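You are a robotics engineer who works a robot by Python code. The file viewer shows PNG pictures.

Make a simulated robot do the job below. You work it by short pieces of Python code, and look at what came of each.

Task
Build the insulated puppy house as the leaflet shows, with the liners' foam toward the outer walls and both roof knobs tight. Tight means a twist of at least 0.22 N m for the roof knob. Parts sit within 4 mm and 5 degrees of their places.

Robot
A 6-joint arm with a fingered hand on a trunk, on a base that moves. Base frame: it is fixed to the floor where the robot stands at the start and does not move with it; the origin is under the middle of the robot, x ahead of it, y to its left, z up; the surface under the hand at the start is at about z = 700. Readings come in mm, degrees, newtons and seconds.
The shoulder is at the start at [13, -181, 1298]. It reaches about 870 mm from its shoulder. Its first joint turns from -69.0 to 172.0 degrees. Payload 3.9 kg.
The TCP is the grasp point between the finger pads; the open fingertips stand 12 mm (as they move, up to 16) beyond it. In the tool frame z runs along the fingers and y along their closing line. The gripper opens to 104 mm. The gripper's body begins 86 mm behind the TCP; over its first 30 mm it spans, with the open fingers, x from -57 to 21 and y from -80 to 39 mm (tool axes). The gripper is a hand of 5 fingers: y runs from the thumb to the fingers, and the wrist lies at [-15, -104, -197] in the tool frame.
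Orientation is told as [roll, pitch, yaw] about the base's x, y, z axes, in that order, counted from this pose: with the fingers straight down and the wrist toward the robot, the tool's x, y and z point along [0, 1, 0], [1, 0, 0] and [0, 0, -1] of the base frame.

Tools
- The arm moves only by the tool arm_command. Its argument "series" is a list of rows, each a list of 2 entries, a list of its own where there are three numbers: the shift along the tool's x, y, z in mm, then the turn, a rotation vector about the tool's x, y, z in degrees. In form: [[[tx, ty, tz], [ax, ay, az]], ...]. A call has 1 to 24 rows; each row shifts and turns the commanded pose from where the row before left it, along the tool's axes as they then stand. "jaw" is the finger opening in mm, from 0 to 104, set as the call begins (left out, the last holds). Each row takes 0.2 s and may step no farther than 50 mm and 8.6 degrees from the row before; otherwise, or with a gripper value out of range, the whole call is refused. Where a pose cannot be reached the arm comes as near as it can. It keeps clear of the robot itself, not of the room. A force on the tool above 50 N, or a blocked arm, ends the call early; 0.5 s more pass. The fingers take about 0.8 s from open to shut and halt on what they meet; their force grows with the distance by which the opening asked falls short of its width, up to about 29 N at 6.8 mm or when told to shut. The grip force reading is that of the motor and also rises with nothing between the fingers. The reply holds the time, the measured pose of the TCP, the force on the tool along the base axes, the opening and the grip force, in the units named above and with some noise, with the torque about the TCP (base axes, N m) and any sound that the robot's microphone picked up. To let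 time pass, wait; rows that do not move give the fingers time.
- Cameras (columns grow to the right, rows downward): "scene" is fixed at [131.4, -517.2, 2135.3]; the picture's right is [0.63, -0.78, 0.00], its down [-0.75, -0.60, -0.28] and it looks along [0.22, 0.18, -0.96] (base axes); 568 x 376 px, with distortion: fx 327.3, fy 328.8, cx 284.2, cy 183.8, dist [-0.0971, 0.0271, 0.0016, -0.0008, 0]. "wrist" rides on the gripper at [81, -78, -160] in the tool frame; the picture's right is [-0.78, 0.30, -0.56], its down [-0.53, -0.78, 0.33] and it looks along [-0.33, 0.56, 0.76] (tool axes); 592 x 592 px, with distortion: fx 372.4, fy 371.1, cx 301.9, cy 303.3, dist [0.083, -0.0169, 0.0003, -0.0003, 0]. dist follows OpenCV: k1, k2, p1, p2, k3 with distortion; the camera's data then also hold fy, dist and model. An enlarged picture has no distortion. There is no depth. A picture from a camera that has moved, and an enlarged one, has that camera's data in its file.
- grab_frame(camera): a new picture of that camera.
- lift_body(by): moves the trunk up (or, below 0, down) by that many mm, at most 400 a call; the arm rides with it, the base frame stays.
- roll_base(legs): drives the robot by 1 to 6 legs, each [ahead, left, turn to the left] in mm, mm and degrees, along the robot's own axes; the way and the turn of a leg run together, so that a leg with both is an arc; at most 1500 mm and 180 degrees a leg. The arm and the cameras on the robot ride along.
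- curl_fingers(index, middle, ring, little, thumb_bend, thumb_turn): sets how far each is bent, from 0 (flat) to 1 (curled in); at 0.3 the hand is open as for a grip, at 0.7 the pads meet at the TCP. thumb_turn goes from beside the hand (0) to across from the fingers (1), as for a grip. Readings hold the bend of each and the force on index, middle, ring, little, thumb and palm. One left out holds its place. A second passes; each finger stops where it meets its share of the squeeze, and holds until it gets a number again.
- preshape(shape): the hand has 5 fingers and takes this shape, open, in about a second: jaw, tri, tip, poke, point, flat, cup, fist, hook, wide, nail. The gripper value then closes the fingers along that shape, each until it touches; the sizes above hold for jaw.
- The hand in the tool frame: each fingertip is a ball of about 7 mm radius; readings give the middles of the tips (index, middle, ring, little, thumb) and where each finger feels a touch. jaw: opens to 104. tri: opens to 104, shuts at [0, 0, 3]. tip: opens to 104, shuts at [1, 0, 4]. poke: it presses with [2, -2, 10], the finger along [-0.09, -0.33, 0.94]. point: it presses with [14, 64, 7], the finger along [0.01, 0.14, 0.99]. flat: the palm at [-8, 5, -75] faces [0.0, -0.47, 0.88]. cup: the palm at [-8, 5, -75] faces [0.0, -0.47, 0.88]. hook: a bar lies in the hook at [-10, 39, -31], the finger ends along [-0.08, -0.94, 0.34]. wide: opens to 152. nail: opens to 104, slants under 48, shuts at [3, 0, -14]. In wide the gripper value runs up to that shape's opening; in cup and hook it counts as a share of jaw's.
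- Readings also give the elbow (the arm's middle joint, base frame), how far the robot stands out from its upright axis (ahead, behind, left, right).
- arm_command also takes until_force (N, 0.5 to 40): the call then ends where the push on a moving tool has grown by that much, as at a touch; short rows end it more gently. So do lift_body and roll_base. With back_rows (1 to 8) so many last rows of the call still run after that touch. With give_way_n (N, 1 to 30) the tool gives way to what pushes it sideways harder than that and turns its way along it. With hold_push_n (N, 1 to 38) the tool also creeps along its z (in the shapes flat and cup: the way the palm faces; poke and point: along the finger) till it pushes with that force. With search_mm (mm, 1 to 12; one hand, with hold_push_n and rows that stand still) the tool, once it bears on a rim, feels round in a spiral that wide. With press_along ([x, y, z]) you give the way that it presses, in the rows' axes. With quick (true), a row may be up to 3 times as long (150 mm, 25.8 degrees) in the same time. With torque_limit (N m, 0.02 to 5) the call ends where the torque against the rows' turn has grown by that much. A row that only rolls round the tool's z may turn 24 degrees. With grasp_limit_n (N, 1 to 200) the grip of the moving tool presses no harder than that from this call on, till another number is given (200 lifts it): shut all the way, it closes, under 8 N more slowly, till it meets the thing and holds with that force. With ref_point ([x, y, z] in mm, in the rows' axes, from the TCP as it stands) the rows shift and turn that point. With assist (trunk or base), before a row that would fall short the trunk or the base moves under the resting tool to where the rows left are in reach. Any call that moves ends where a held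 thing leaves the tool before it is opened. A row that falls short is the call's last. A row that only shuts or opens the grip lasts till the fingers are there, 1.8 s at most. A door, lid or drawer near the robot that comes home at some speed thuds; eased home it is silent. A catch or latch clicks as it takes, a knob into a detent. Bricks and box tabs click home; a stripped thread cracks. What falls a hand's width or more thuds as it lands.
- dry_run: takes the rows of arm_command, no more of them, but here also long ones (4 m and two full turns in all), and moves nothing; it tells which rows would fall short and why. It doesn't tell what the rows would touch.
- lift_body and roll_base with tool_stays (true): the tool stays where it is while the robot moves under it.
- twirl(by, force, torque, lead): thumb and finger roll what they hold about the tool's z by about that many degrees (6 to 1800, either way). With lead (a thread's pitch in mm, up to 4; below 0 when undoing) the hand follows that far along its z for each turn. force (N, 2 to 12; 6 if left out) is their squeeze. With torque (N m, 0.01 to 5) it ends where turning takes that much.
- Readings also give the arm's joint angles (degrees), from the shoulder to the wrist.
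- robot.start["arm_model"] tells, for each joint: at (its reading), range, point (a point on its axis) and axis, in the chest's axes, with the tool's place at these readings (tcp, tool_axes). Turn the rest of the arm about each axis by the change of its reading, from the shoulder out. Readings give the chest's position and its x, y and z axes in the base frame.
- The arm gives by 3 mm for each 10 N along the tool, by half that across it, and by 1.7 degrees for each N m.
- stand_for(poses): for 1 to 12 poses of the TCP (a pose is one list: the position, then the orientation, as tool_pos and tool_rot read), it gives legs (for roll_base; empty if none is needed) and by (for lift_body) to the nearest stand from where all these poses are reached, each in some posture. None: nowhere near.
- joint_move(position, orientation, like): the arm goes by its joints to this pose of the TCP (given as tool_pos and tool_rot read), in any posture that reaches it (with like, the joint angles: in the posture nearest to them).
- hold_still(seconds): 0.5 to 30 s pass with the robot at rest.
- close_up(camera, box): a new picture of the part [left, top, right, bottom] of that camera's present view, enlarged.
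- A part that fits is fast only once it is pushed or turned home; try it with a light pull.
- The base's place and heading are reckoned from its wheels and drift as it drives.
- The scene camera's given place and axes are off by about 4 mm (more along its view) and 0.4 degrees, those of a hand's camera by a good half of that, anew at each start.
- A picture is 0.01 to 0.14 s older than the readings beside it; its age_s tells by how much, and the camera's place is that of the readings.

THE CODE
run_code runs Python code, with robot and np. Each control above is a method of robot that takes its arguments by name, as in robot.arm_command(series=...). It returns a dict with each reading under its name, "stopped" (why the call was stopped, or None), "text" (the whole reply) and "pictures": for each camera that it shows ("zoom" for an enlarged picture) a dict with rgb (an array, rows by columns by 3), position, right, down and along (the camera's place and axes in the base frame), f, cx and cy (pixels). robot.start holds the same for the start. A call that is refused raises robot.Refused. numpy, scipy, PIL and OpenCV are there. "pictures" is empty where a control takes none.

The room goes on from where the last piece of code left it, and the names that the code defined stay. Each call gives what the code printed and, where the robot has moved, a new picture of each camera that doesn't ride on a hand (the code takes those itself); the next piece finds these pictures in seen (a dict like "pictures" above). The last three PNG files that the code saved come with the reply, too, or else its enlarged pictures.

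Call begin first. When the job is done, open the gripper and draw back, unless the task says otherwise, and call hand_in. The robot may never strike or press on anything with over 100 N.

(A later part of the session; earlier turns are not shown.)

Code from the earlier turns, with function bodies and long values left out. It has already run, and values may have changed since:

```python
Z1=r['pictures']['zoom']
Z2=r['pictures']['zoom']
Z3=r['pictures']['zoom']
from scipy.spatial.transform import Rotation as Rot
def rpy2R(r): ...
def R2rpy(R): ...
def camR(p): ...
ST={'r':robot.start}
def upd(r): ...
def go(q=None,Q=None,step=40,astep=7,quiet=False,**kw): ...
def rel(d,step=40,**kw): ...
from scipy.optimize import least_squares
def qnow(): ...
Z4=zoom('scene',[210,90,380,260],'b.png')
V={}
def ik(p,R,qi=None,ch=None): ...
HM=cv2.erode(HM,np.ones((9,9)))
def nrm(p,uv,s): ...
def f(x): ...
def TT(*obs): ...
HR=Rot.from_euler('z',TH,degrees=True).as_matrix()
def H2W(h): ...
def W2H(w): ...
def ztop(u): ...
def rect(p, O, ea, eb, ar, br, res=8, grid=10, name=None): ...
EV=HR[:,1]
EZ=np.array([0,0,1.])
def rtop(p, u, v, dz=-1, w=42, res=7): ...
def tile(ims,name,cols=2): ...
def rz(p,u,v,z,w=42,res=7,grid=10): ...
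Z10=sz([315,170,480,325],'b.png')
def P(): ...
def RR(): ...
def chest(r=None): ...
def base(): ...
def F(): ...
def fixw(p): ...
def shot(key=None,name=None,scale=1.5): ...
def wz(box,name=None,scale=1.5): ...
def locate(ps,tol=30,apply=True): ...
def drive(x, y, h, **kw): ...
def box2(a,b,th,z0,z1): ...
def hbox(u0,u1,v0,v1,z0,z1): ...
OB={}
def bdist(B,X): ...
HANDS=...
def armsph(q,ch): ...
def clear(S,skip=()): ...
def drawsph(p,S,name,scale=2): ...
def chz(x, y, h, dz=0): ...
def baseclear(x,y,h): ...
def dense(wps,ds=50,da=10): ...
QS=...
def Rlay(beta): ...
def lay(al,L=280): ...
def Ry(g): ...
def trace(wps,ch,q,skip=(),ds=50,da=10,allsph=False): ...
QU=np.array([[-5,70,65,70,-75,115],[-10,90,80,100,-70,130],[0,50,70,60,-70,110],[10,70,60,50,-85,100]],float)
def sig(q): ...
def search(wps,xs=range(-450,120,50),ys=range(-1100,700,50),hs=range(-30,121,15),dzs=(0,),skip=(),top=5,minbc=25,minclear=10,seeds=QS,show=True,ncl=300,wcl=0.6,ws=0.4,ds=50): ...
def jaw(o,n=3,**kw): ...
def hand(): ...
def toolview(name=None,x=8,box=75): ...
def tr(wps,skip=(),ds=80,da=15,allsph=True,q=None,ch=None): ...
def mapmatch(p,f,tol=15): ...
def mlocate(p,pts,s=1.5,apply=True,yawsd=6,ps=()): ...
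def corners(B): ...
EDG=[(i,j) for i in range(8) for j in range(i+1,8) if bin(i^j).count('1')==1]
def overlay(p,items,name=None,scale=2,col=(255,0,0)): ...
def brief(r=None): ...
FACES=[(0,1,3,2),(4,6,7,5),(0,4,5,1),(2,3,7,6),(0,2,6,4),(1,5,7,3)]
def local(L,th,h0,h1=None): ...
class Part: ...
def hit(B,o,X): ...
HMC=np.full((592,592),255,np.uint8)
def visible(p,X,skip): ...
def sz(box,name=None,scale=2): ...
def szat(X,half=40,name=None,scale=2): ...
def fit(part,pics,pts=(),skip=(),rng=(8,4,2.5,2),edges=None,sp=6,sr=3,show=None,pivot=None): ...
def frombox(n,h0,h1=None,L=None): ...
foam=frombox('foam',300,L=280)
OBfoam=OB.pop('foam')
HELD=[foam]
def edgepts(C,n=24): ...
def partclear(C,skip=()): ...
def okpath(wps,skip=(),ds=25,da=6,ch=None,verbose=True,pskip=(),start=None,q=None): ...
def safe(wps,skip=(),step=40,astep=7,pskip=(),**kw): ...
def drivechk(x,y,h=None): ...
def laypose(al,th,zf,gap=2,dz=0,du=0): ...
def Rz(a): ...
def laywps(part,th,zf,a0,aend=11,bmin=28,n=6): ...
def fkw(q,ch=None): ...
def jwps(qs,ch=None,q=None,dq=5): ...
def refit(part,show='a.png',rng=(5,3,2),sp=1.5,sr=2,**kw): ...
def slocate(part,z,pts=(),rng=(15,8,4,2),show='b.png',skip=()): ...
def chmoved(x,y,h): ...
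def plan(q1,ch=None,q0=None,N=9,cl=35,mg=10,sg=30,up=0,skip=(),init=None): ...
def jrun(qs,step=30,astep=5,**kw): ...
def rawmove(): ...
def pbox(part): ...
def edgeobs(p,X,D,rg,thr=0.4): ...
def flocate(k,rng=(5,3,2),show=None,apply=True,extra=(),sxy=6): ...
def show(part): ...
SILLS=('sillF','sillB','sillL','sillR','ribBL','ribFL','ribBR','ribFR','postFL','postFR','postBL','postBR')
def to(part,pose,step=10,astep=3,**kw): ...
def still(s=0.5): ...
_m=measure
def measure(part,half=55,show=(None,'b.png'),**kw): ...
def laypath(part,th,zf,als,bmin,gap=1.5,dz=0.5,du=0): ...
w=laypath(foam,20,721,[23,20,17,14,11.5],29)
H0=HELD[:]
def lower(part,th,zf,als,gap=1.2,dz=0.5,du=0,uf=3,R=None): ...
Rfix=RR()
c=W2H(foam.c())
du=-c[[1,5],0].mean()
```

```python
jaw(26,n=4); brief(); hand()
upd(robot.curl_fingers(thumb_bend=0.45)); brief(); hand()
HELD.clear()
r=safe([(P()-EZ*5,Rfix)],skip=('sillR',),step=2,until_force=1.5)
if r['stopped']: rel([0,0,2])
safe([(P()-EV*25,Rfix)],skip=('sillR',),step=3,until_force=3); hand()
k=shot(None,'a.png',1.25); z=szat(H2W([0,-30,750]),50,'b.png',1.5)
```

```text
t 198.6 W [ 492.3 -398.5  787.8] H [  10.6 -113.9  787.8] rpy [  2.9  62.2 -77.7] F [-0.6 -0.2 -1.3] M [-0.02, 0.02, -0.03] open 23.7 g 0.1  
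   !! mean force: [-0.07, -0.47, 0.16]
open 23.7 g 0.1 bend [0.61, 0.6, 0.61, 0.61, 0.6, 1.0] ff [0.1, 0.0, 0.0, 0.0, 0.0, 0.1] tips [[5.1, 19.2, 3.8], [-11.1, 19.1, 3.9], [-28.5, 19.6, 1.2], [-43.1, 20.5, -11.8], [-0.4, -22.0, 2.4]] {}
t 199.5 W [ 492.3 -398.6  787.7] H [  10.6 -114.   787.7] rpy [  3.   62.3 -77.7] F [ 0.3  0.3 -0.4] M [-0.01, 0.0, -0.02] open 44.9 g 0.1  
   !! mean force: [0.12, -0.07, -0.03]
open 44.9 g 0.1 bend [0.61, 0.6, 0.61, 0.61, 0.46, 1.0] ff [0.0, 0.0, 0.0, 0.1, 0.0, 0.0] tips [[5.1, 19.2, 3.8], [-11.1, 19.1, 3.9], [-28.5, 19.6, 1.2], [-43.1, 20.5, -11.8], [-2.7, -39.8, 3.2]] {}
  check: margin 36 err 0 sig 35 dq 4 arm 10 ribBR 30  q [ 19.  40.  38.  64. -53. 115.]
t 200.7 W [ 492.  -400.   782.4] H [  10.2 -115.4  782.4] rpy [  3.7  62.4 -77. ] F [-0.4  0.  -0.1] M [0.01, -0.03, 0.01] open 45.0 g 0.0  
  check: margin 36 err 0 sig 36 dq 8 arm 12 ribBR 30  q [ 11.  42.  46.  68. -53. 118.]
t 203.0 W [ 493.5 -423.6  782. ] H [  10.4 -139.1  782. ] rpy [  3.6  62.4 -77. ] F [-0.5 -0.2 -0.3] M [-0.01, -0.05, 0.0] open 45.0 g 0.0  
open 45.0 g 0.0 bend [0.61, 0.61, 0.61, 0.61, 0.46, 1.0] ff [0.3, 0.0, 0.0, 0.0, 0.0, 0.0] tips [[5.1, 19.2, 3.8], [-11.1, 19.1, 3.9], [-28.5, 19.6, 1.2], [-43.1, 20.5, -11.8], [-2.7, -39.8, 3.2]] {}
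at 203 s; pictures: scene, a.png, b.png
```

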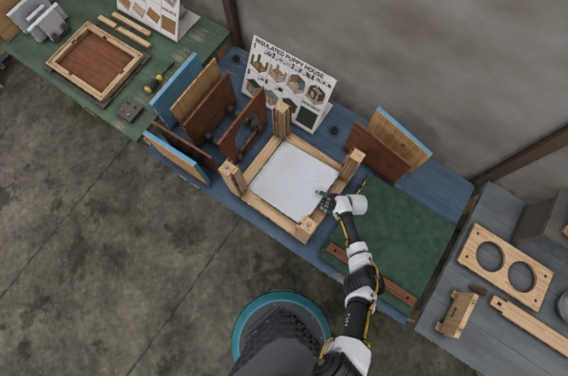

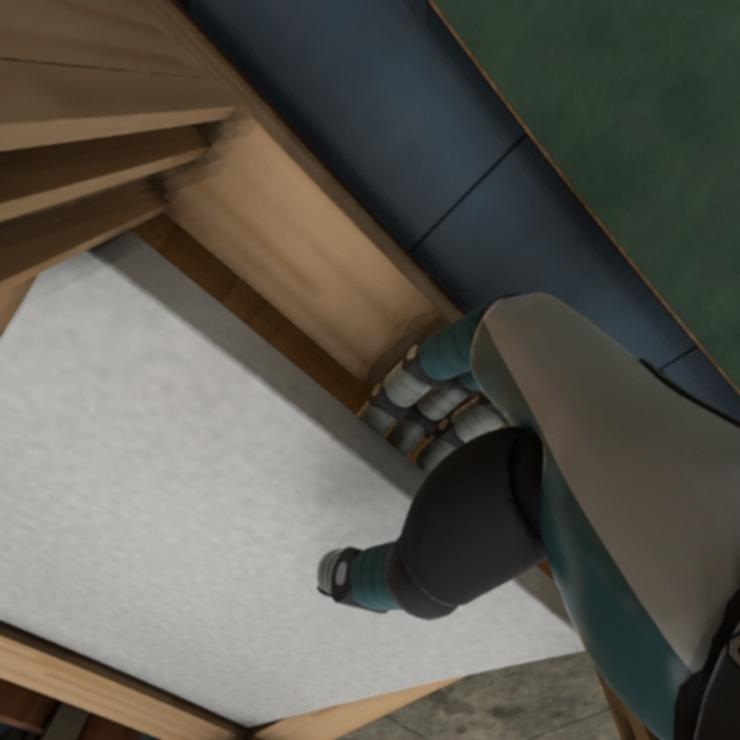

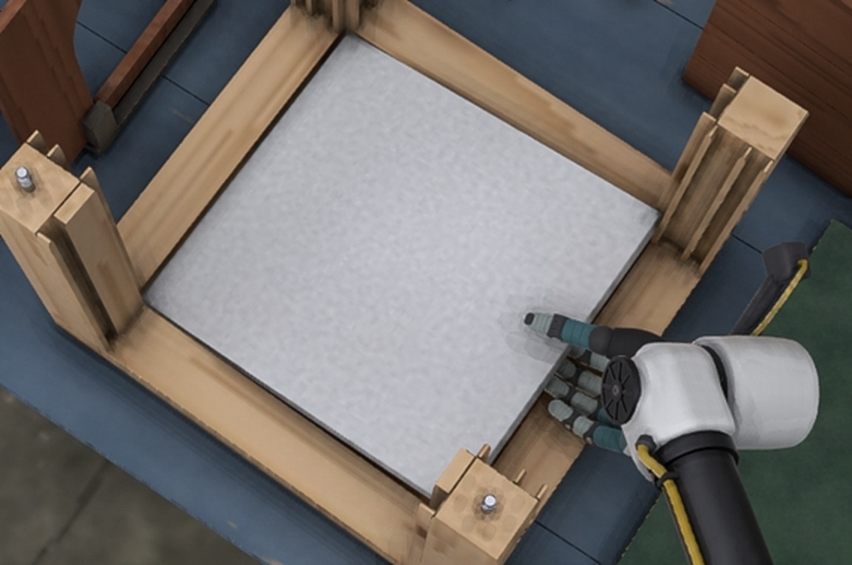

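```python
safe([(P()-EV*25+EZ*0.5,Rfix)],skip=('sillR',),step=2,until_force=3); hand()
still()
foam.R,foam.t=laypose(0,20,722.5,gap=1.8)
k=shot(); z=szat(H2W([0,0,750]),50)
overlay(k,[foam.c()],'a.png',1.25); overlay(z,[foam.c()],'b.png',1.5)
```

```text
check: margin 43 err 0 sig 47 dq 4 arm 27 ribBR 30  q [  5.  44.  50.  72. -51. 119.]
t 206.2 W [ 495.5 -448.7  783.1] H [  11.1 -164.3  783.1] rpy [  3.7  62.3 -77.7] F [ 1.1  0.5 -0.6] M [0.0, 0.02, 0.03] open 44.9 g 0.2  
open 44.9 g 0.2 bend [0.61, 0.6, 0.61, 0.61, 0.46, 1.0] ff [0.1, 0.1, 0.0, 0.1, 0.0, 0.0] tips [[5.1, 19.2, 3.8], [-11.1, 19.1, 3.9], [-28.5, 19.6, 1.2], [-43.1, 20.5, -11.8], [-2.7, -39.8, 3.2]] {}
at 207 s; pictures: scene, a.png, b.png
```

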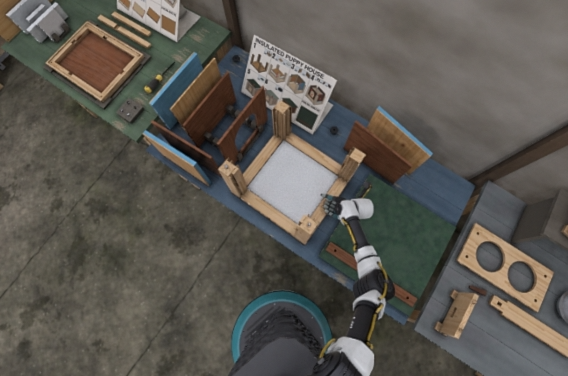

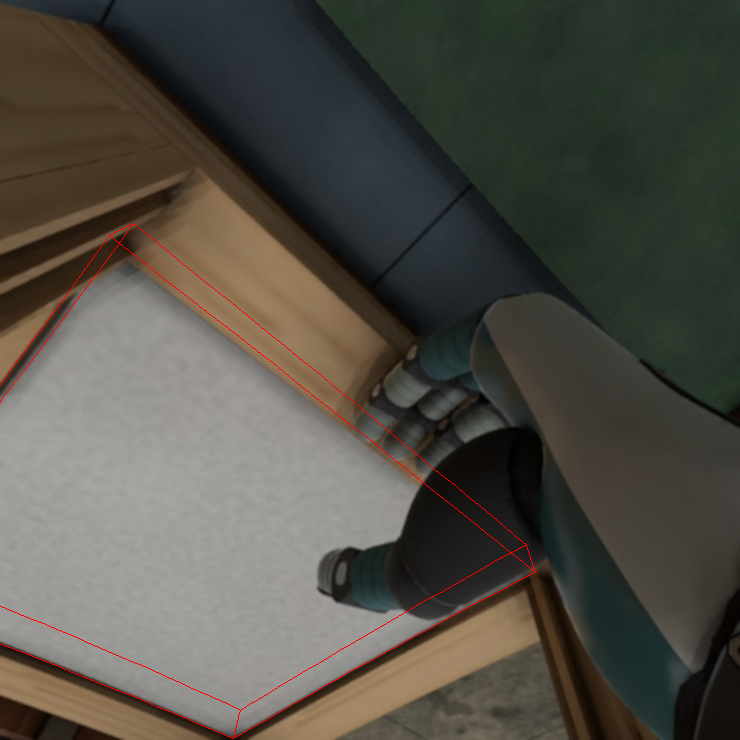

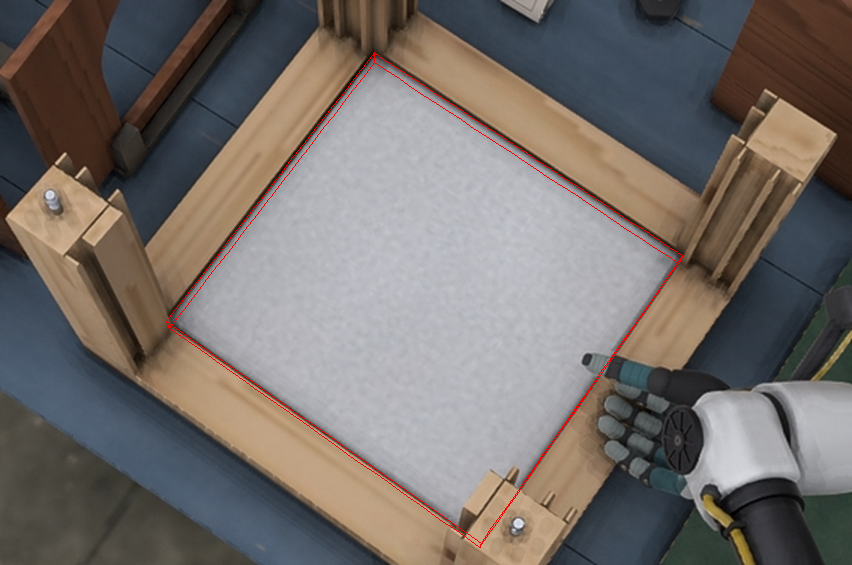

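```python
jaw(45)
safe([(P()-EV*25+EZ*40,Rfix)],skip=('sillR',))
QT=np.array([45,12,95,15,-90,10.])
qs=plan(np.array([50,45,75,45,-95,110.]),N=6); okpath(jwps(qs))
fl=np.array([483.2,232.5,0])
for yaw in (-85,95):
    print(yaw); Rk=rpy2R([0,0,yaw])@Ry(-4)
    r=search([(fl+[0,0,1060],Rk),(fl+[0,0,988],Rk),(fl+[0,0,1290],Rk)],xs=range(-300,20,25),ys=range(-600,900,50),hs=range(-45,100,15),dzs=(0,),top=4,minbc=35,seeds=np.vstack([QS,QU]))
```

```text
check: margin 42 err 0 sig 58 dq 9 arm 48 ribBR 30  q [ -9.  54.  68.  79. -49. 130.]
t 209.0 W [ 495.7 -474.3  824.2] H [   9.9 -189.8  824.2] rpy [  4.1  62.2 -76.9] F [-0.5  0.6  0.2] M [-0.04, -0.01, -0.02] open 45.4 g 0.2  
  check: margin 20 err 0 sig 77 dq 2 arm 34 ribBR 30  q [ 50.  45.  75.  45. -95. 110.]
-85
16.2 (-75, 800, 0, 0) m16 s40 cl76 floor [ 57.  24.  39. -22. -85.  64.] [ 84.  23.  31. -32. -98.  51.]
15.0 (-50, 750, -15, 0) m15 s40 cl76 floor [ 61.   3.  36. -34. -85.  66.] [  85.    3.   30.  -35. -100.   55.]
14.9 (-100, 750, 0, 0) m14 s37 cl76 floor [ 59.  18.  37. -26. -87.  68.] [  85.   18.   30.  -34. -100.   55.]
14.0 (-75, 850, 15, 0) m13 s49 cl76 floor [ 38.  49.  50.   1. -88.  67.] [  76.   47.   40.  -22. -100.   46.]
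95
22.2 (0, -400, 90, 0) m22 s56 cl54 studL [ 53.  28.  53.  28. -73. -24.] [ 81.  27.  46.  19. -93. -25.]
22.0 (0, -350, 75, 0) m21 s58 cl51 studL [ 57.  12.  51.  21. -74. -29.] [ 82.  11.  46.  17. -93. -26.]
20.2 (-75, -350, 90, 0) m20 s52 cl53 studL [ 49.  38.  54.  39. -73. -29.] [ 80.  36.  46.  25. -95. -30.]
20.0 (-75, -300, 75, 0) m20 s53 cl54 studL [ 56.  21.  52.  30. -76. -34.] [ 82.  20.  45.  23. -95. -32.]
at 209 s; pictures: scene
```

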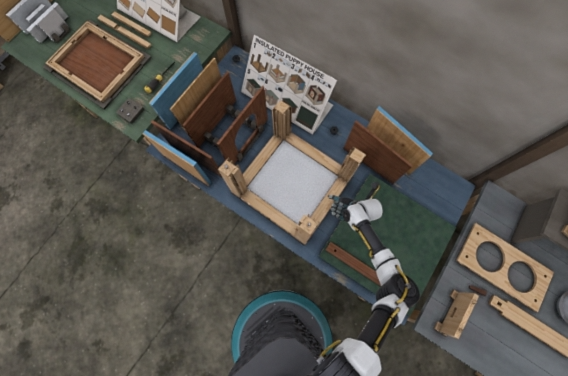

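```python
jrun(qs)
Rk=rpy2R([0,0,95])@Ry(-4); FB=(-60,-330,80); ch=chmoved(*FB)
hov=fl+[0,0,1160]; qh,e=ik(hov,Rk,np.array([60,25,50,22,-80,-28.]),ch); print(qh,e)
qs=plan(qh,N=7,cl=50); jrun(qs,step=45,astep=8)
assert drivechk(*FB)>30
drive(*FB)
still(); k=shot('k6'); overlay(k,['floor','WB','LB','WF','LF','WD'],'a.png',1.5)
```

```text
check: margin 20 err 0 sig 77 dq 2 arm 33 ribBR 30  q [ 49.  45.  75.  46. -95. 110.]
t 215.5 W [ 470.  -229.9 1220.8] H [  -2.5   55.6 1220.8] rpy [45.1 48.3 -8.7] F [ 0.   0.1 -0.1] M [0.03, -0.06, 0.0] open 44.9 g 0.1  
[ 63.5  25.   55.1  28.  -86.  -29. ] 0.0006102382029699874
  check: margin 20 err 0 sig 77 dq 4 arm 105 studR 8  q [ 64.  25.  54.  28. -86. -29.]
t 223.3 W [ 397.6 -158.3 1159.4] H [ -70.8  131.1 1159.4] rpy [-4.1 -0.1 95. ] F [-0.4  0.3 -0.6] M [0.0, 0.01, 0.03] open 44.9 g 0.1  
drive: arm 104 studL 8 part 1000000000  base 112
t 227.4 W [ 483.9  224.9 1160.8] H [  36.2  509.  1160.8] rpy [-4.3 -0.2 95. ] F [-0.4 -0.2  1.2] M [-0.02, -0.01, 0.03] open 44.9 g 0.0  
base [ -59.2 -332.1   79.9] stands out [713.0, 317.0, 296.0, 509.0]
at 228 s; pictures: scene, a.png
```

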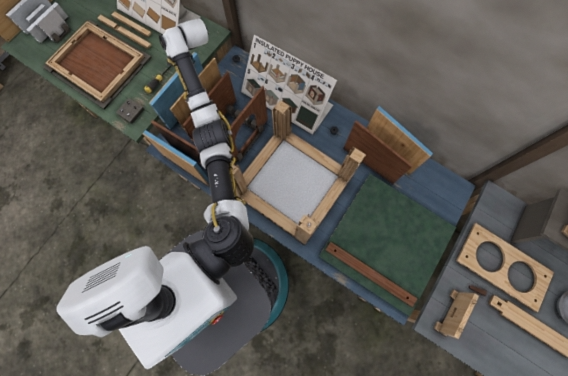

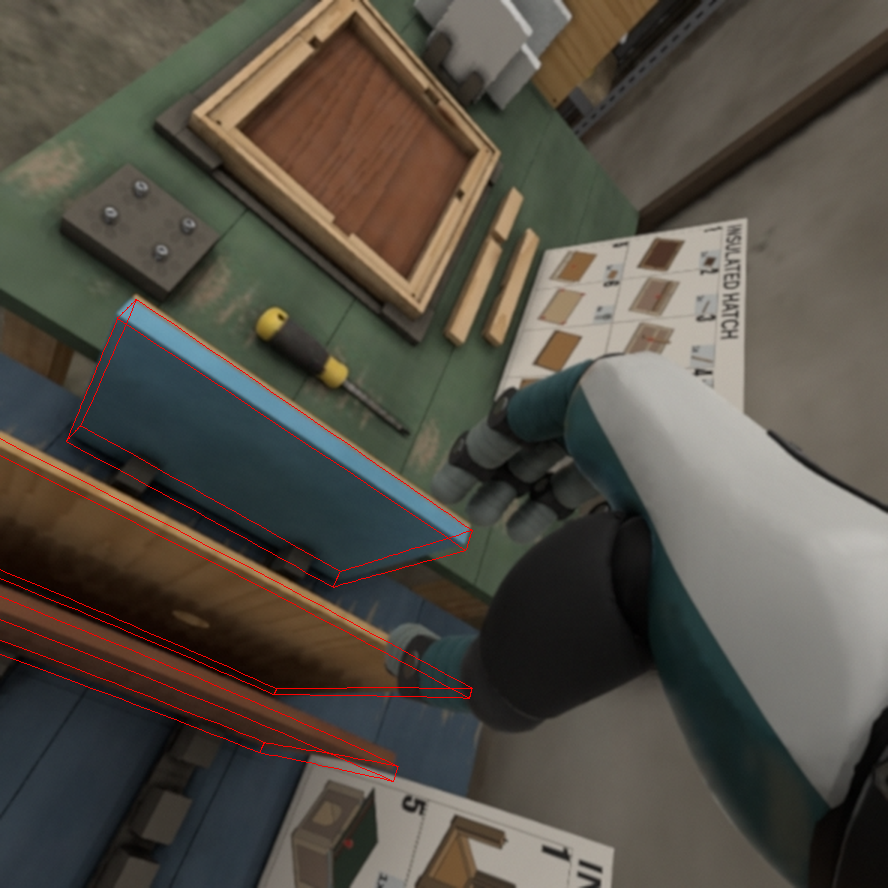

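```python
HMC=np.minimum(HMC,HM)
for z_ in (Z1,Z2,Z3,Z4,Z10): z_['sph']=np.array([[0,0,-5000,1.]])
for n in V:
    V[n].setdefault('odo',None)
def fitdims(part,dims,pics,skip,rng=(4,2.5,2,1.5),upright=0.3,sd=(3,1,4,4),same=False):
    R0_,t0_=part.R.copy(),part.t.copy(); x=np.zeros(10); d0=np.array(dims,float)
    def pose(x):
        d=d0+x[6:]; G=Rot.from_rotvec(x[3:6]/1000).as_matrix(); return local(d[0],d[1],d[2],d[2] if same else d[3]),G@R0_,t0_+x[:3]
    for rg in rng:
        loc,R,t=pose(x); C=loc@R.T+t; E=[]
        for p in pics:
            fv=[np.cross(C[a[1]]-C[a[0]],C[a[3]]-C[a[0]])@(p['position']-C[a[0]])>0 for a in FACES]; W=[];D=[]
            for i,j in EDG:
                if not any(v and i in a and j in a for v,a in zip(fv,FACES)): continue
                L=np.linalg.norm(C[i]-C[j])
                for tt in np.linspace(0,1,max(3,int(L/8))+2)[1:-1]: w=np.zeros(8);w[i]=1-tt;w[j]=tt;W.append(w);D.append((C[j]-C[i])/L)
            W=np.array(W);D=np.array(D); ok=visible(p,W@C,skip); W=W[ok];D=D[ok]
            o=edgeobs(p,W@C,D,rg) if len(W) else []
            if o: E.append((p,W[[a[0] for a in o]],np.array([a[1] for a in o]),np.array([nrm(p,a[2],1) for a in o])))
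        def f(x):
            loc,R,t=pose(x); C=loc@R.T+t; out=[x[:3]/4,x[3:5]/(upright*17.5),x[5:6]/20,x[6:]/np.array(sd)]
            for p,W,nn,N in E: Xc=(W@C-p['position'])@camR(p); out.append(((Xc[:,:2]/Xc[:,2:]-N)*nn).sum(1)*Xc[:,2]/1.5)
            return np.concatenate(out)
        so=least_squares(f,x,loss='cauchy',f_scale=max(0.5,rg/4)); x=so.x
    part.loc,part.R,part.t=pose(x); print('dims',d0+x[6:],'t',part.t,'eul',Rot.from_matrix(part.R).as_euler('xyz',degrees=True),'n',[len(e[1]) for e in E],'res %.2f'%(1.5*np.median(np.abs(so.fun))))
PARTS={}
LP=[Z1,Z2,V['l0'],V['l1'],V['l2'],V['l3']]; RP=[Z3,V['c4'],V['c5'],V['c6'],V['c7'],V['k0'],V['k1']]
OB['foam']=OBfoam
for n,dims,pics,same in (('floor',(281,6,301,301),LP,True),('LB',(302,19.5,230,230),LP,True),('WB',(303,9,227,227),LP,True),('WD',(302,9,277,277),LP+[V['f2'],V['c1'],V['c2']],True),
   ('WF',(282,9,277.5,238),LP,False),('LF',(282,19.5,238.5,278),LP+[V['u0']],False),('LR',(282,19.5,275,235.5),RP,False),('WR',(282,9,277.5,238),RP,False)):
    pt=frombox(n,dims[2],dims[3],L=dims[0]); pt.loc=local(*dims)
    if n in ('WF','LF','LR','WR'): pt.t[2]=700
    print(n,end=' '); fitdims(pt,dims,pics,(n,),same=same); PARTS[n]=pt
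del OB['foam']
```

```text
floor dims [281.1   6.2 315.8 301. ] t [482.9 225.7 699. ] eul [-1.3  0.1  5.2] n [147, 46, 187, 120, 91, 154] res 0.37
LB dims [301.6  20.3 232.4 230. ] t [471.1 364.7 713.3] eul [0.1 0.1 5.1] n [158, 53, 115, 198, 152, 180] res 0.34
WB dims [304.4   9.7 230.2 227. ] t [484.6 185.6 714.6] eul [0.1 0.3 5.2] n [172, 89, 165, 24, 1, 79] res 0.29
WD dims [300.5  10.  277.8 277. ] t [503.1  -1.1 715.3] eul [-0.   0.1  5.1] n [180, 109, 6, 35, 55, 134, 185, 116] res 0.31
WF dims [281.6   9.5 270.1 227.8] t [285.9 131.3 710.2] eul [  0.    0.  -81.6] n [157, 163, 102, 160, 156, 152] res 0.41
LF dims [284.   19.6 240.2 274.1] t [228.5 143.9 702.5] eul [ -0.1  -0.1 -84.9] n [140, 186, 73, 136, 43, 72, 132] res 0.34
LR dims [283.   18.4 277.9 237.9] t [ 870.3 -539.7  698.1] eul [  0.5  -0.  -92.5] n [121, 149, 146, 40, 40, 108] res 0.38
WR dims [281.6   9.2 277.3 237.3] t [ 769.4 -503.5  698.2] eul [  0.1   0.  -89.3] n [136, 72, 116, 71, 25, 53, 85] res 0.31
at 228 s; pictures: none, as the robot has not moved
```

```python
import inspect
def fitdims(part,dims,pics,skip,rng=(3,2,1.5),sd=(0.5,0.4,4,4),same=False):
    R0_,t0_=part.R.copy(),part.t.copy(); x=np.zeros(7); d0=np.array(dims,float)
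    def pose(x):
        d=d0+x[3:]; return local(d[0],d[1],d[2],d[2] if same else d[3]),Rz(x[2]/17.45)@R0_,t0_+[x[0],x[1],0]
    for rg in rng:
        loc,R,t=pose(x); C=loc@R.T+t; E=[]
        for p in pics:
            fv=[np.cross(C[a[1]]-C[a[0]],C[a[3]]-C[a[0]])@(p['position']-C[a[0]])>0 for a in FACES]; W=[];D=[]
            for i,j in EDG:
                if not (i%2 or j%2) or not any(v and i in a and j in a for v,a in zip(fv,FACES)): continue
                L=np.linalg.norm(C[i]-C[j])
                for tt in np.linspace(0,1,max(3,int(L/8))+2)[1:-1]: w=np.zeros(8);w[i]=1-tt;w[j]=tt;W.append(w);D.append((C[j]-C[i])/L)
            W=np.array(W);D=np.array(D); ok=visible(p,W@C,skip); W=W[ok];D=D[ok]
            o=edgeobs(p,W@C,D,rg) if len(W) else []
            if o: E.append((p,W[[a[0] for a in o]],np.array([a[1] for a in o]),np.array([nrm(p,a[2],1) for a in o])))
        def f(x):
            loc,R,t=pose(x); C=loc@R.T+t; out=[x[:2]/4,x[2:3]/20,x[3:]/np.array(sd)]
            for p,W,nn,N in E: Xc=(W@C-p['position'])@camR(p); r=((Xc[:,:2]/Xc[:,2:]-N)*nn).sum(1)*Xc[:,2]; out.append(np.sign(r)*np.sqrt(np.log1p((r/0.8)**2))*0.4)
            return np.concatenate(out)
        so=least_squares(f,x); x=so.x
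    part.loc,part.R,part.t=pose(x); print('dims',d0+x[3:],'t',part.t,'yaw %.1f'%Rot.from_matrix(part.R).as_euler('xyz',degrees=True)[2],'n',[len(e[1]) for e in E],'res %.2f'%(2*np.median(np.abs(so.fun))))
OB['foam']=OBfoam
for n,dims,pics,same in (('floor',(281,6,300,300),LP,True),('LB',(302,20,231,231),LP,True),('WB',(302,9,229,229),LP,True),('WD',(302,9,278,278),LP+[V['f2'],V['c1'],V['c2']],True),
   ('WF',(282,9,278.5,238.5),LP,False),('LF',(282,19.5,239,278),LP+[V['u0']],False),('LR',(282,19.5,275,235.5),RP,False),('WR',(282,9,276.5,236.5),RP,False)):
    pt=frombox(n,dims[2],dims[3],L=dims[0]); pt.loc=local(*dims); pt.t[2]=700 if n in ('WF','LF','LR','WR') else 715
    print(n,end=' '); fitdims(pt,dims,pics,(n,),same=same); PARTS[n]=pt
del OB['foam']
def partedges(names,vert=True):
    out=[]
    for n in names:
        C=W2H(PARTS[n].c())
        for i,j in EDG:
            if (i%2 and j%2 and (i^j)==4) or (vert and (i^j)==1): out.append((C[i]+[0,0,0 if i%2 else 60],C[j]))
    return out
flocate(k,rng=(8,5,3,2),extra=partedges(['floor','LB','WB','WD']),show='a.png',apply=False); locate([k],apply=False)
```

```text
floor dims [281.1   6.3 299.4 300. ] t [484.1 232.8 715. ] yaw 5.1 n [137, 55, 110, 41, 30, 111] res 0.35
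LB dims [302.   20.2 230.6 231. ] t [471.4 364.4 715. ] yaw 5.1 n [146, 43, 92, 160, 121, 145] res 0.35
WB dims [301.6   9.5 228.9 229. ] t [487.2 186.1 715. ] yaw 5.0 n [131, 60, 138, 29, 62] res 0.32
WD dims [301.5   9.6 278.  278. ] t [503.7  -0.7 715. ] yaw 5.1 n [148, 86, 5, 36, 50, 118, 153, 92] res 0.32
WF dims [281.9   9.3 280.1 237.9] t [285.9 131.2 700. ] yaw -81.6 n [139, 148, 83, 128, 153, 124] res 0.36
LF dims [282.5  19.7 240.9 276.8] t [228.9 144.7 700. ] yaw -84.9 n [121, 156, 75, 102, 36, 53, 94] res 0.43
LR dims [282.6  19.1 275.3 235.5] t [ 869.  -539.4  700. ] yaw -92.3 n [121, 144, 146, 40, 40, 98] res 0.39
WR dims [281.8   9.1 275.5 235.3] t [ 769.2 -503.6  700. ] yaw -89.3 n [135, 73, 115, 73, 25, 53, 83] res 0.32
flocate: shift [ 3.1 -3.9] yaw -0.21 rest [ 0.  -0.  -0.2  3.6 -0.   0.2] n 164 res 0.19
matches [5]
too few
at 228 s; pictures: a.png
```

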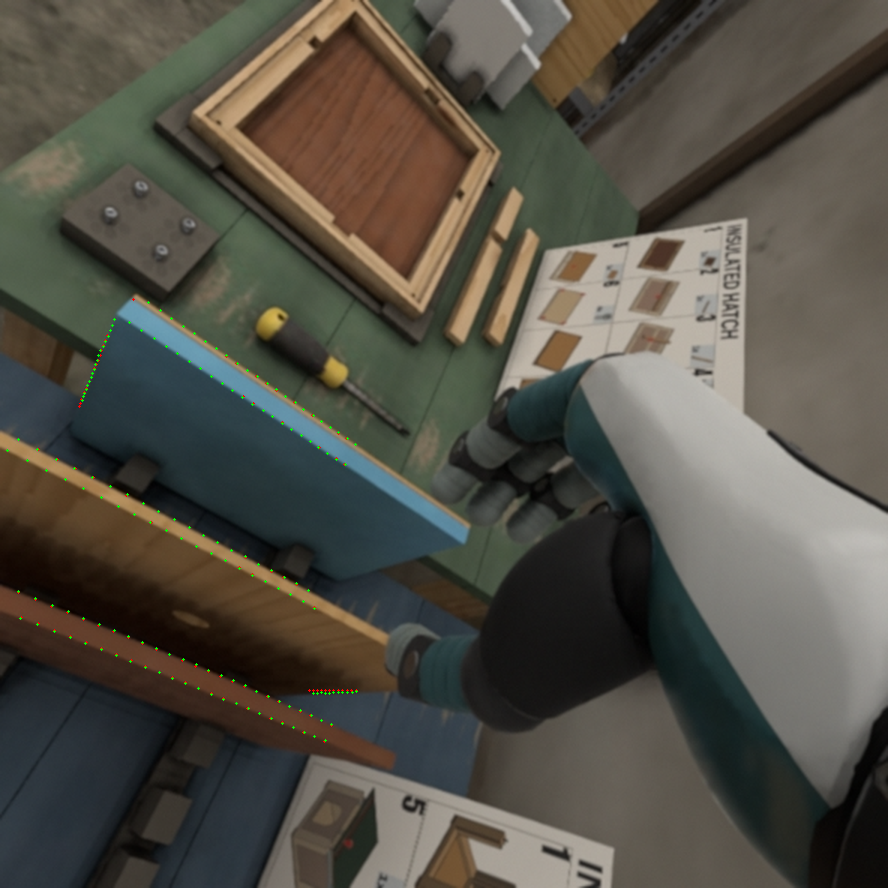

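```python
flocate(k,rng=(8,5,3,2),extra=partedges(['floor','LB','WB','WD']))
for n,pt in PARTS.items(): OB[n]=pbox(pt)
def grippose(pt,yaw,depth=28,off=0,gam=0,pitch=0,pre=3):
    R=rpy2R([0,0,yaw]); ax=pt.R[:,0]*np.sign(pt.R[:,0]@R[:,0]); yw=np.degrees(np.arctan2(ax[1],ax[0]))-90
    a=off*np.sign(pt.R[:,0]@R[:,0]); L=pt.loc[4,0]*2; h=pt.loc[1,2]+(pt.loc[5,2]-pt.loc[1,2])*(a/L+0.5)
    return pt.R@np.array([a,0,h-depth])+pt.t, rpy2R([0,pitch,yw+pre])@Ry(-gam)
floor=PARTS['floor']; g,Rg=grippose(floor,95,28,8,4); print(g,R2rpy(Rg))
safe([(g+[0,0,60],Rg)],jaw=36)
still(); k=shot(); flocate(k,rng=(5,3,2),extra=partedges(['floor','LB','WB','WD']),show='a.png',sxy=3)
```

```text
flocate: shift [ 3.1 -3.9] yaw -0.21 rest [ 0.  -0.  -0.2  3.6 -0.   0.2] n 164 res 0.19
[476.2 232.1 986.4] [-4.   0.  98.1]
  check: margin 30 err 0 sig 55 dq 4 arm 72 floor 32  q [ 59.  23.  42.  31. -71. -38.]
t 229.2 W [ 475.5  230.6 1047.7] H [  28.2  515.2 1047.7] rpy [-3.8  0.3 98.2] F [ 0.6  0.1 -0.7] M [0.01, 0.01, -0.03] open 37.1 g 0.0  
flocate: shift [1.4 1.1] yaw 0.04 rest [ 0.   0.   0.1  0.2 -3.4  0.1] n 172 res 0.23
at 230 s; pictures: scene, a.png
```

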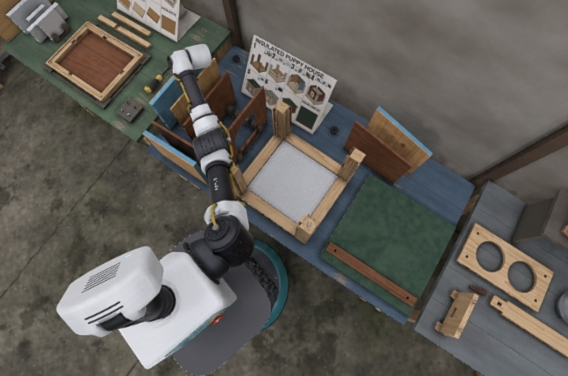

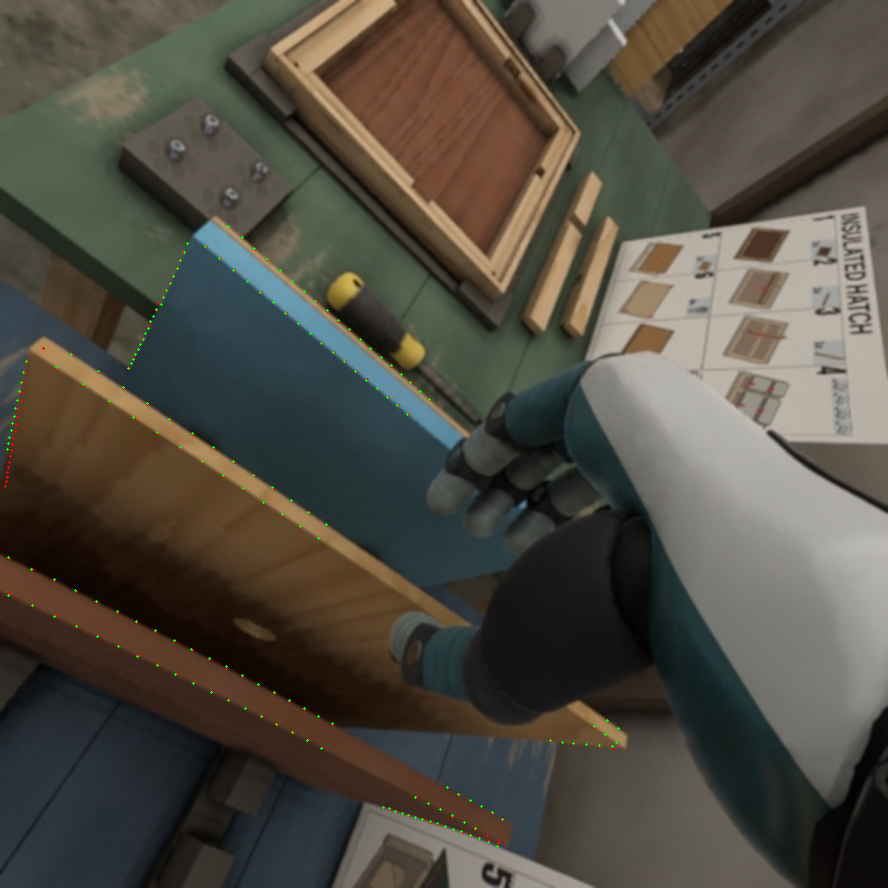

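```python
def settle(p,R,tol=0.8,n=2,**kw):
    for i in range(n):
        if np.linalg.norm(P()-p)<tol and np.degrees(np.linalg.norm(Rot.from_matrix(RR().T@R).as_rotvec()))<0.3: break
        go(p,R,quiet=True,**kw)
def brief(r=None):
    r=r or ST['r']
    print('t',r['time_s'],'W',P(),'H',W2H(P()),'rpy',R2rpy(RR()),'F',F(),'M',r['moment'],'open',r['opening'],'g',r['grasp_force'],'STOP:' if r['stopped'] else '',r['stopped'] or '')
    known=('time_s','tool_pos','tool_rot','wrist_force','moment','opening','grasp_force','shape','bend','finger forces','fingertips','joint angles','elbow','trunk travel','robot x','stands out','chest ','joints allow','stops so far','stopped','touch')
    for l in r['text'].split('\n'):
        if l and not l.startswith(known): print('   !!',l)
def hand(): r=ST['r']; print('  open',r['opening'],'g',r['grasp_force'],'ff',r['finger forces'],'touch',r.get('touch'))
safe([(g,Rg)],skip=('floor',),step=15,until_force=3); settle(g,Rg)
jaw(18); jaw(0,n=6,grasp_limit_n=7); brief(); hand()
jaw(0,n=4,grasp_limit_n=200); brief(); hand()
OB.pop('floor'); floor.attach(); HELD[:]=[floor]
safe([(P()+EZ*20,None)],step=5,until_force=10); jaw(0); brief(); hand()
k,z=measure(floor,fl=False,rng=(8,4,2),show=('a.png','b.png')); print(floor.c(),floor.rel[1])
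```

```text
check: margin 29 err 0 sig 30 dq 6 arm 76 WB 29  q [ 59.  22.  31.  33. -61. -44.]
t 232.9 W [475.  232.4 985.5] H [ 27.8 516.9 985.5] rpy [-3.9  0.2 98.2] F [-0.3 -0.3 -0.4] M [0.0, 0.01, -0.01] open 37.0 g 0.1  
t 237.9 W [475.9 231.8 985.6] H [ 28.6 516.3 985.6] rpy [-4.5  0.  98.3] F [-0.  -0.1  0.1] M [-0.01, 0.02, 0.02] open 0.2 g 6.6  
   !! mean force: [-0.17, -0.24, 0.29]
  open 0.2 g 6.6 ff [5.7, 0.5, 1.5, 0.2, 7.8, 0.0] touch [[6.0, 0.2, 5.0], [-11.3, -1.0, 3.1], [-27.4, -2.2, 1.0], None, [0.2, -7.3, 4.0]]
t 238.9 W [476.1 232.8 983.9] H [ 28.9 517.3 983.9] rpy [-4.6 -0.1 98.6] F [ 0.4 -0.1  0.2] M [-0.05, -0.03, 0.25] open 0.3 g 28.5  
   !! mean force: [0.54, -0.16, 0.24]
  open 0.3 g 28.5 ff [11.9, 6.8, 5.4, 2.3, 27.0, 0.0] touch [[6.0, 1.8, 4.7], [-9.7, 0.8, 3.2], [-26.9, -0.1, 0.9], [-41.9, -1.0, -13.4], [-0.3, -5.3, 3.3]]
  check: margin 29 err 0 sig 31 dq 6 arm 74 WB 29 part 15 table q [ 58.  22.  37.  32. -65. -42.]
t 240.4 W [ 475.7  232.2 1003.8] H [  28.5  516.7 1003.8] rpy [-4.5 -0.1 98.6] F [-0.5 -0.4 -3. ] M [-0.08, -0.02, 0.16] open 0.3 g 29.4  
t 241.2 W [ 475.7  232.1 1003.8] H [  28.5  516.6 1003.8] rpy [-4.5 -0.1 98.6] F [ 0.3 -0.9 -2.3] M [-0.03, 0.02, 0.19] open 0.3 g 29.5  
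   !! mean force: [0.05, -0.39, -2.46]
  open 0.3 g 29.5 ff [13.4, 6.1, 6.0, 1.8, 27.5, 0.1] touch [[8.2, 1.7, 3.7], [-9.9, 0.6, 3.2], [-26.6, -1.6, 1.0], [-41.6, -0.9, -12.4], [0.6, -5.2, 3.2]]
fit: d [-1.2 -0.4 -0.6] rot [-0.96, 0.19, -0.78] n [51, 89] res 0.25
[[ 341.2  213.3  735.2]
 [ 342.7  218.4 1034.5]
 [ 340.7  219.5  735.1]
 [ 342.3  224.6 1034.4]
 [ 621.5  234.3  733.4]
 [ 623.1  239.4 1032.7]
 [ 621.   240.6  733.3]
 [ 622.6  245.7 1032.6]] [ 16.6  -6.3 269. ]
at 242 s; pictures: scene, a.png, b.png
```

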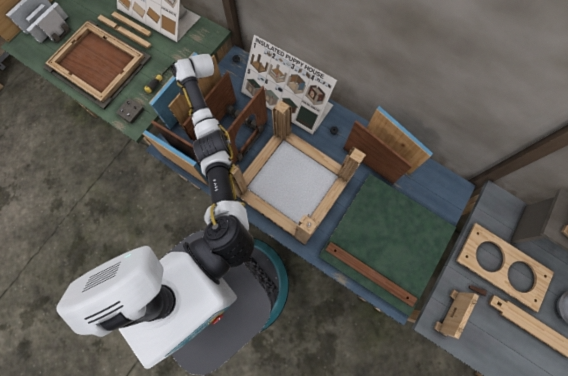

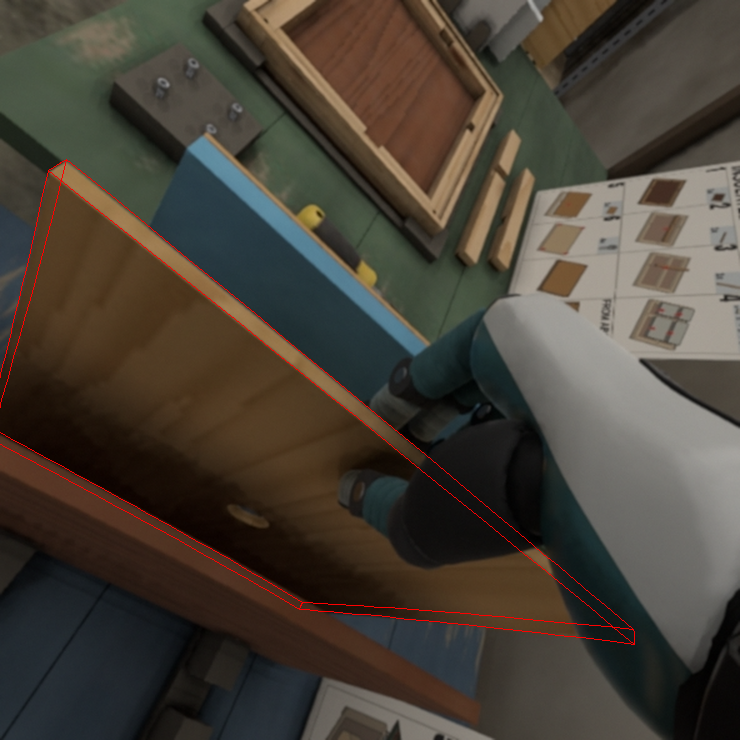

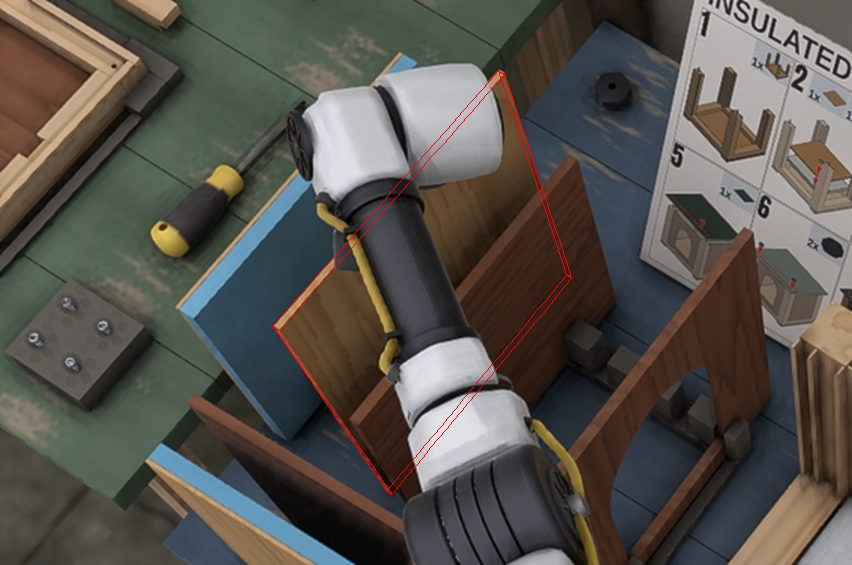

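```python
safe([(P()+EZ*60,None)],step=10,until_force=8); 
k,z=measure(floor,fl=False,rng=(10,5,3,2),show=None); print(floor.c()[[0,4,1,5]],floor.rel[1])
safe([(P()+EZ*130,None)],step=20,until_force=8)
safe([(P()+EZ*105,None)],step=20)
k,z=measure(floor,fl=False,rng=(10,5,3,2),show=('a.png','b.png')); print(floor.c()[[0,4,1,5]],floor.rel[1],qnow())
```

```text
check: margin 36 err 0 sig 45 dq 4 arm 72 studL 8 part 32 WB q [ 58.  24.  47.  31. -74. -37.]
t 244.8 W [ 476.1  232.9 1063.8] H [  28.9  517.4 1063.8] rpy [-4.6 -0.3 97.9] F [ 0.4 -0.6 -2.1] M [-0.01, 0.02, -0.01] open 0.1 g 28.8  
fit: d [-4.  -8.7  8.5] rot [0.97, -1.95, -7.04] n [52, 113] res 0.50
[[ 346.3  228.4  798.9]
 [ 626.8  212.   807. ]
 [ 337.5  227.8 1098.1]
 [ 618.   211.3 1106.3]] [ 11.8 -12.2 260.5]
  check: margin 28 err 0 sig 65 dq 3 arm 77 studL 8 part 9 WB q [ 69.  24.  50.  28. -87. -33.]
t 251.7 W [ 480.3  236.1 1190.1] H [  33.2  520.4 1190.1] rpy [-4.6 -0.2 97.9] F [ 1.   0.1 -3.2] M [0.0, 0.03, 0.01] open 0.1 g 28.6  
  check: margin 25 err 0 sig 38 dq 5 arm 146 studL 8 part 11 WB q [ 88.  22.  33.  21. -89. -36.]
t 253.5 W [ 481.1  236.  1294.9] H [  34.1  520.2 1294.9] rpy [-4.6 -0.3 97.9] F [-0.  -0.6 -2.5] M [0.0, -0.02, -0.01] open 0.1 g 28.8  
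fit: d [ 4.2  9.8 -8.1] rot [-1.48, 1.56, -0.45] n [113, 117] res 0.22
[[ 348.   235.7 1025.9]
 [ 628.5  217.1 1026.9]
 [ 347.4  242.8 1325.2]
 [ 627.9  224.3 1326.2]] [ 14.9  -8.9 268.2] [ 88.6  21.8  33.   20.6 -89.4 -35.7]
at 254 s; pictures: scene, a.png, b.png
```

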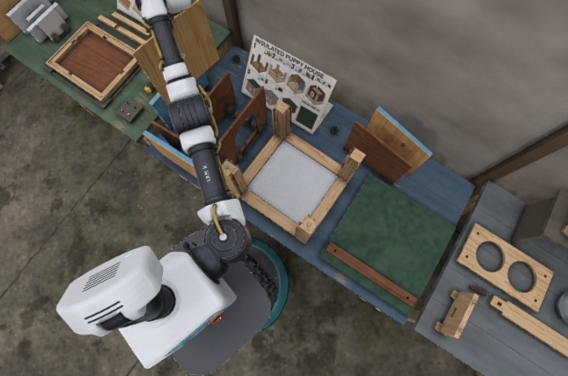

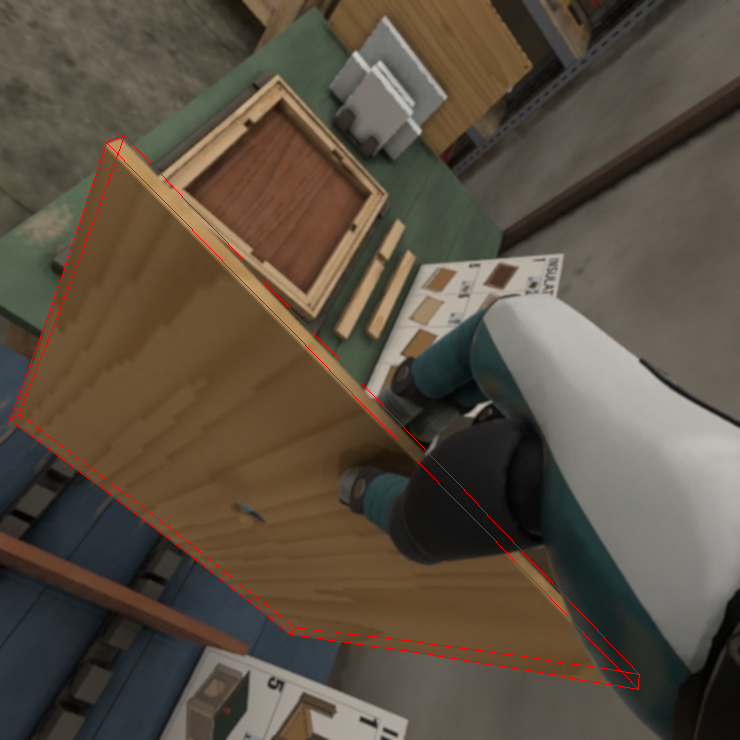

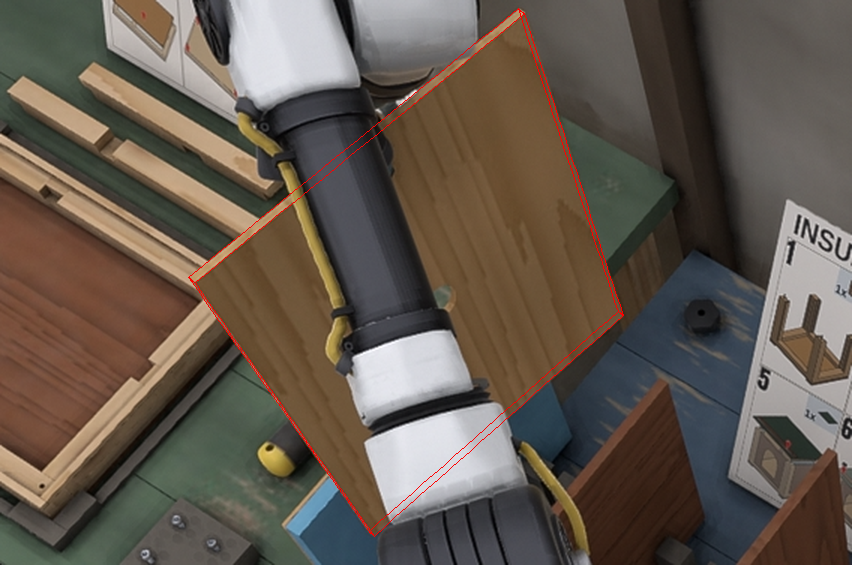

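```python
hand()
def flipz(pt):  # same part, local frame turned half round its upright
    M=Rz(180); pt.R=pt.R@M; L=pt.loc@M; pt.loc=np.array([L[i^6] for i in range(8)]); 
if floor.R[:,1]@RR()[:,1]<0: flipz(floor)
floor.attach(); print(Rot.from_matrix(floor.rel[0]).as_euler('xyz',degrees=True),floor.rel[1])
ZF=743
hi=floor.tool_for(*laypose(42,6,ZF,gap=36,dz=250))
low=[floor.tool_for(*laypose(42,6,ZF,gap=20,dz=30))]+laypath(floor,6,ZF,[40,35,30,26,22,18,14,10,7],24)
H0=HELD[:]; HELD.clear()
for x,y in ((-148,-722),(-170,-722),(-170,-740),(-148,-750),(-190,-700)):
    ch=chmoved(x,y,80); qh,e=ik(*hi,np.array([20,70,89,72,-99,160.]),ch); print(x,y,qh.round(),round(e),sig(qh).round(),end='')
    okpath(low,ch=ch,start=hi,q=qh,skip=('sillR',))
HELD[:]=H0
for p,R in low[1:]: print(W2H(p),R2rpy(R),'cam',W2H(p+R@HANDS[8,:3]))
```

```text
open 0.1 g 28.2 ff [18.5, 6.2, 3.8, 0.0, 28.4, 0.0] touch [[7.8, 4.1, 3.5], [-8.4, -0.3, 2.7], [-27.0, -3.4, -0.5], None, [-1.0, -3.7, 3.0]]
[ 177.4   -4.2 -168.2] [ 14.9  -8.9 268.2]
-148 -722 [  34.   60.   87.   58. -112.  152.] 0 [58.]  check: margin 3 err 0 sig 41 dq 9 arm 20 ribFR 14  q [ 16.  39.  41.  63. -47. 113.]
-170 -722 [  38.   58.   80.   53. -113.  146.] 0 [59.]  check: margin 2 err 10 sig 20 dq 12 arm 9 ribFR 14  q [ 18.  39.  38.  65. -48. 109.]
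-170 -740 [  44.   52.   75.   45. -115.  142.] 0 [64.]  check: margin 0 err 20 sig 9 dq 23 arm 4 postFR 13  q [ 46.  37.   2.  65. -44.  84.]
-148 -750 [  43.   51.   80.   46. -115.  146.] 8 [68.]  check: margin 0 err 8 sig 8 dq 14 arm 18 ribFR 14  q [ 29.  36.  24.  61. -46. 104.]
-190 -700 [  35.   63.   79.   58. -110.  144.] 0 [52.]  check: margin 5 err 52 sig 6 dq 10 arm 7 ribFR 14  q [ 23.  41.  27.  70. -49.  99.]
[  7.1 -56.7 918.8] [  8.6  47.  -69.4] cam [  84.6 -109.  1099.3]
[  7.1 -70.8 900.4] [ 11.   51.7 -67.6] cam [  84.6 -138.6 1075.7]
[  7.1 -83.2 880.8] [ 14.   56.4 -65.2] cam [  84.6 -166.1 1049.5]
[  7.1 -91.8 864.4] [ 16.9  60.1 -62.7] cam [  84.6 -186.3 1026.9]
[  7.1 -99.3 847.3] [ 18.7  61.9 -61.2] cam [  84.6 -199.3 1006.4]
[   7.1 -105.5  829.8] [ 18.7  61.9 -61.2] cam [  84.6 -205.6  988.9]
[   7.1 -110.5  811.8] [ 18.7  61.9 -61.2] cam [  84.6 -210.6  970.9]
[   7.1 -114.2  793.5] [ 18.7  61.9 -61.2] cam [  84.6 -214.3  952.6]
[   7.1 -116.2  779.6] [ 18.7  61.9 -61.2] cam [  84.6 -216.2  938.7]
at 254 s; pictures: none, as the robot has not moved
```

```python
safe([(P()+[135,-90,5],None)],step=20)
FB=(-140,-705,80); assert drivechk(*FB)>20
drive(*FB); floor.follow()
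still(); k=refit(floor,show=None); z=szat(floor.c().mean(0),55); slocate(floor,z,show='b.png')
hi=floor.tool_for(*laypose(42,6,ZF,gap=38,dz=240)); qh,e=ik(*hi,np.array([20,70,89,72,-99,160.])); print(qnow(),qh,e,sig(qh))
qs=plan(qh,N=12,up=0.08,cl=38); okpath(jwps(qs))
for q in qs:
    p,R=fkw(q); h=(R@floor.rel[0]); print(q.round(),W2H(p),'h',(h[:,2]@HR).round(2).tolist(),'%.0f %s'%partclear(floor.at(p,R))[:2],floor.at(p,R)[:,2].min().round())
```

```text
check: margin 0 err 47 sig 6 dq 30 arm 241 studL 8 part 64 leaflet q [107.  34.   2.  17. -82. -59.]
Traceback (most recent call last):
  File "code83", line 2, in <module>
    safe([(P()+[135,-90,5],None)],step=20)
    ~~~~^^^^^^^^^^^^^^^^^^^^^^^^^^^^^^^^^^
  File "code58", line 22, in safe
    if not okpath(wps,skip,pskip=pskip): raise Exception('path not ok')
                                         ^^^^^^^^^^^^^^^^^^^^^^^^^^^^^^
Exception: path not ok
at 254 s; pictures: none, as the robot has not moved
```

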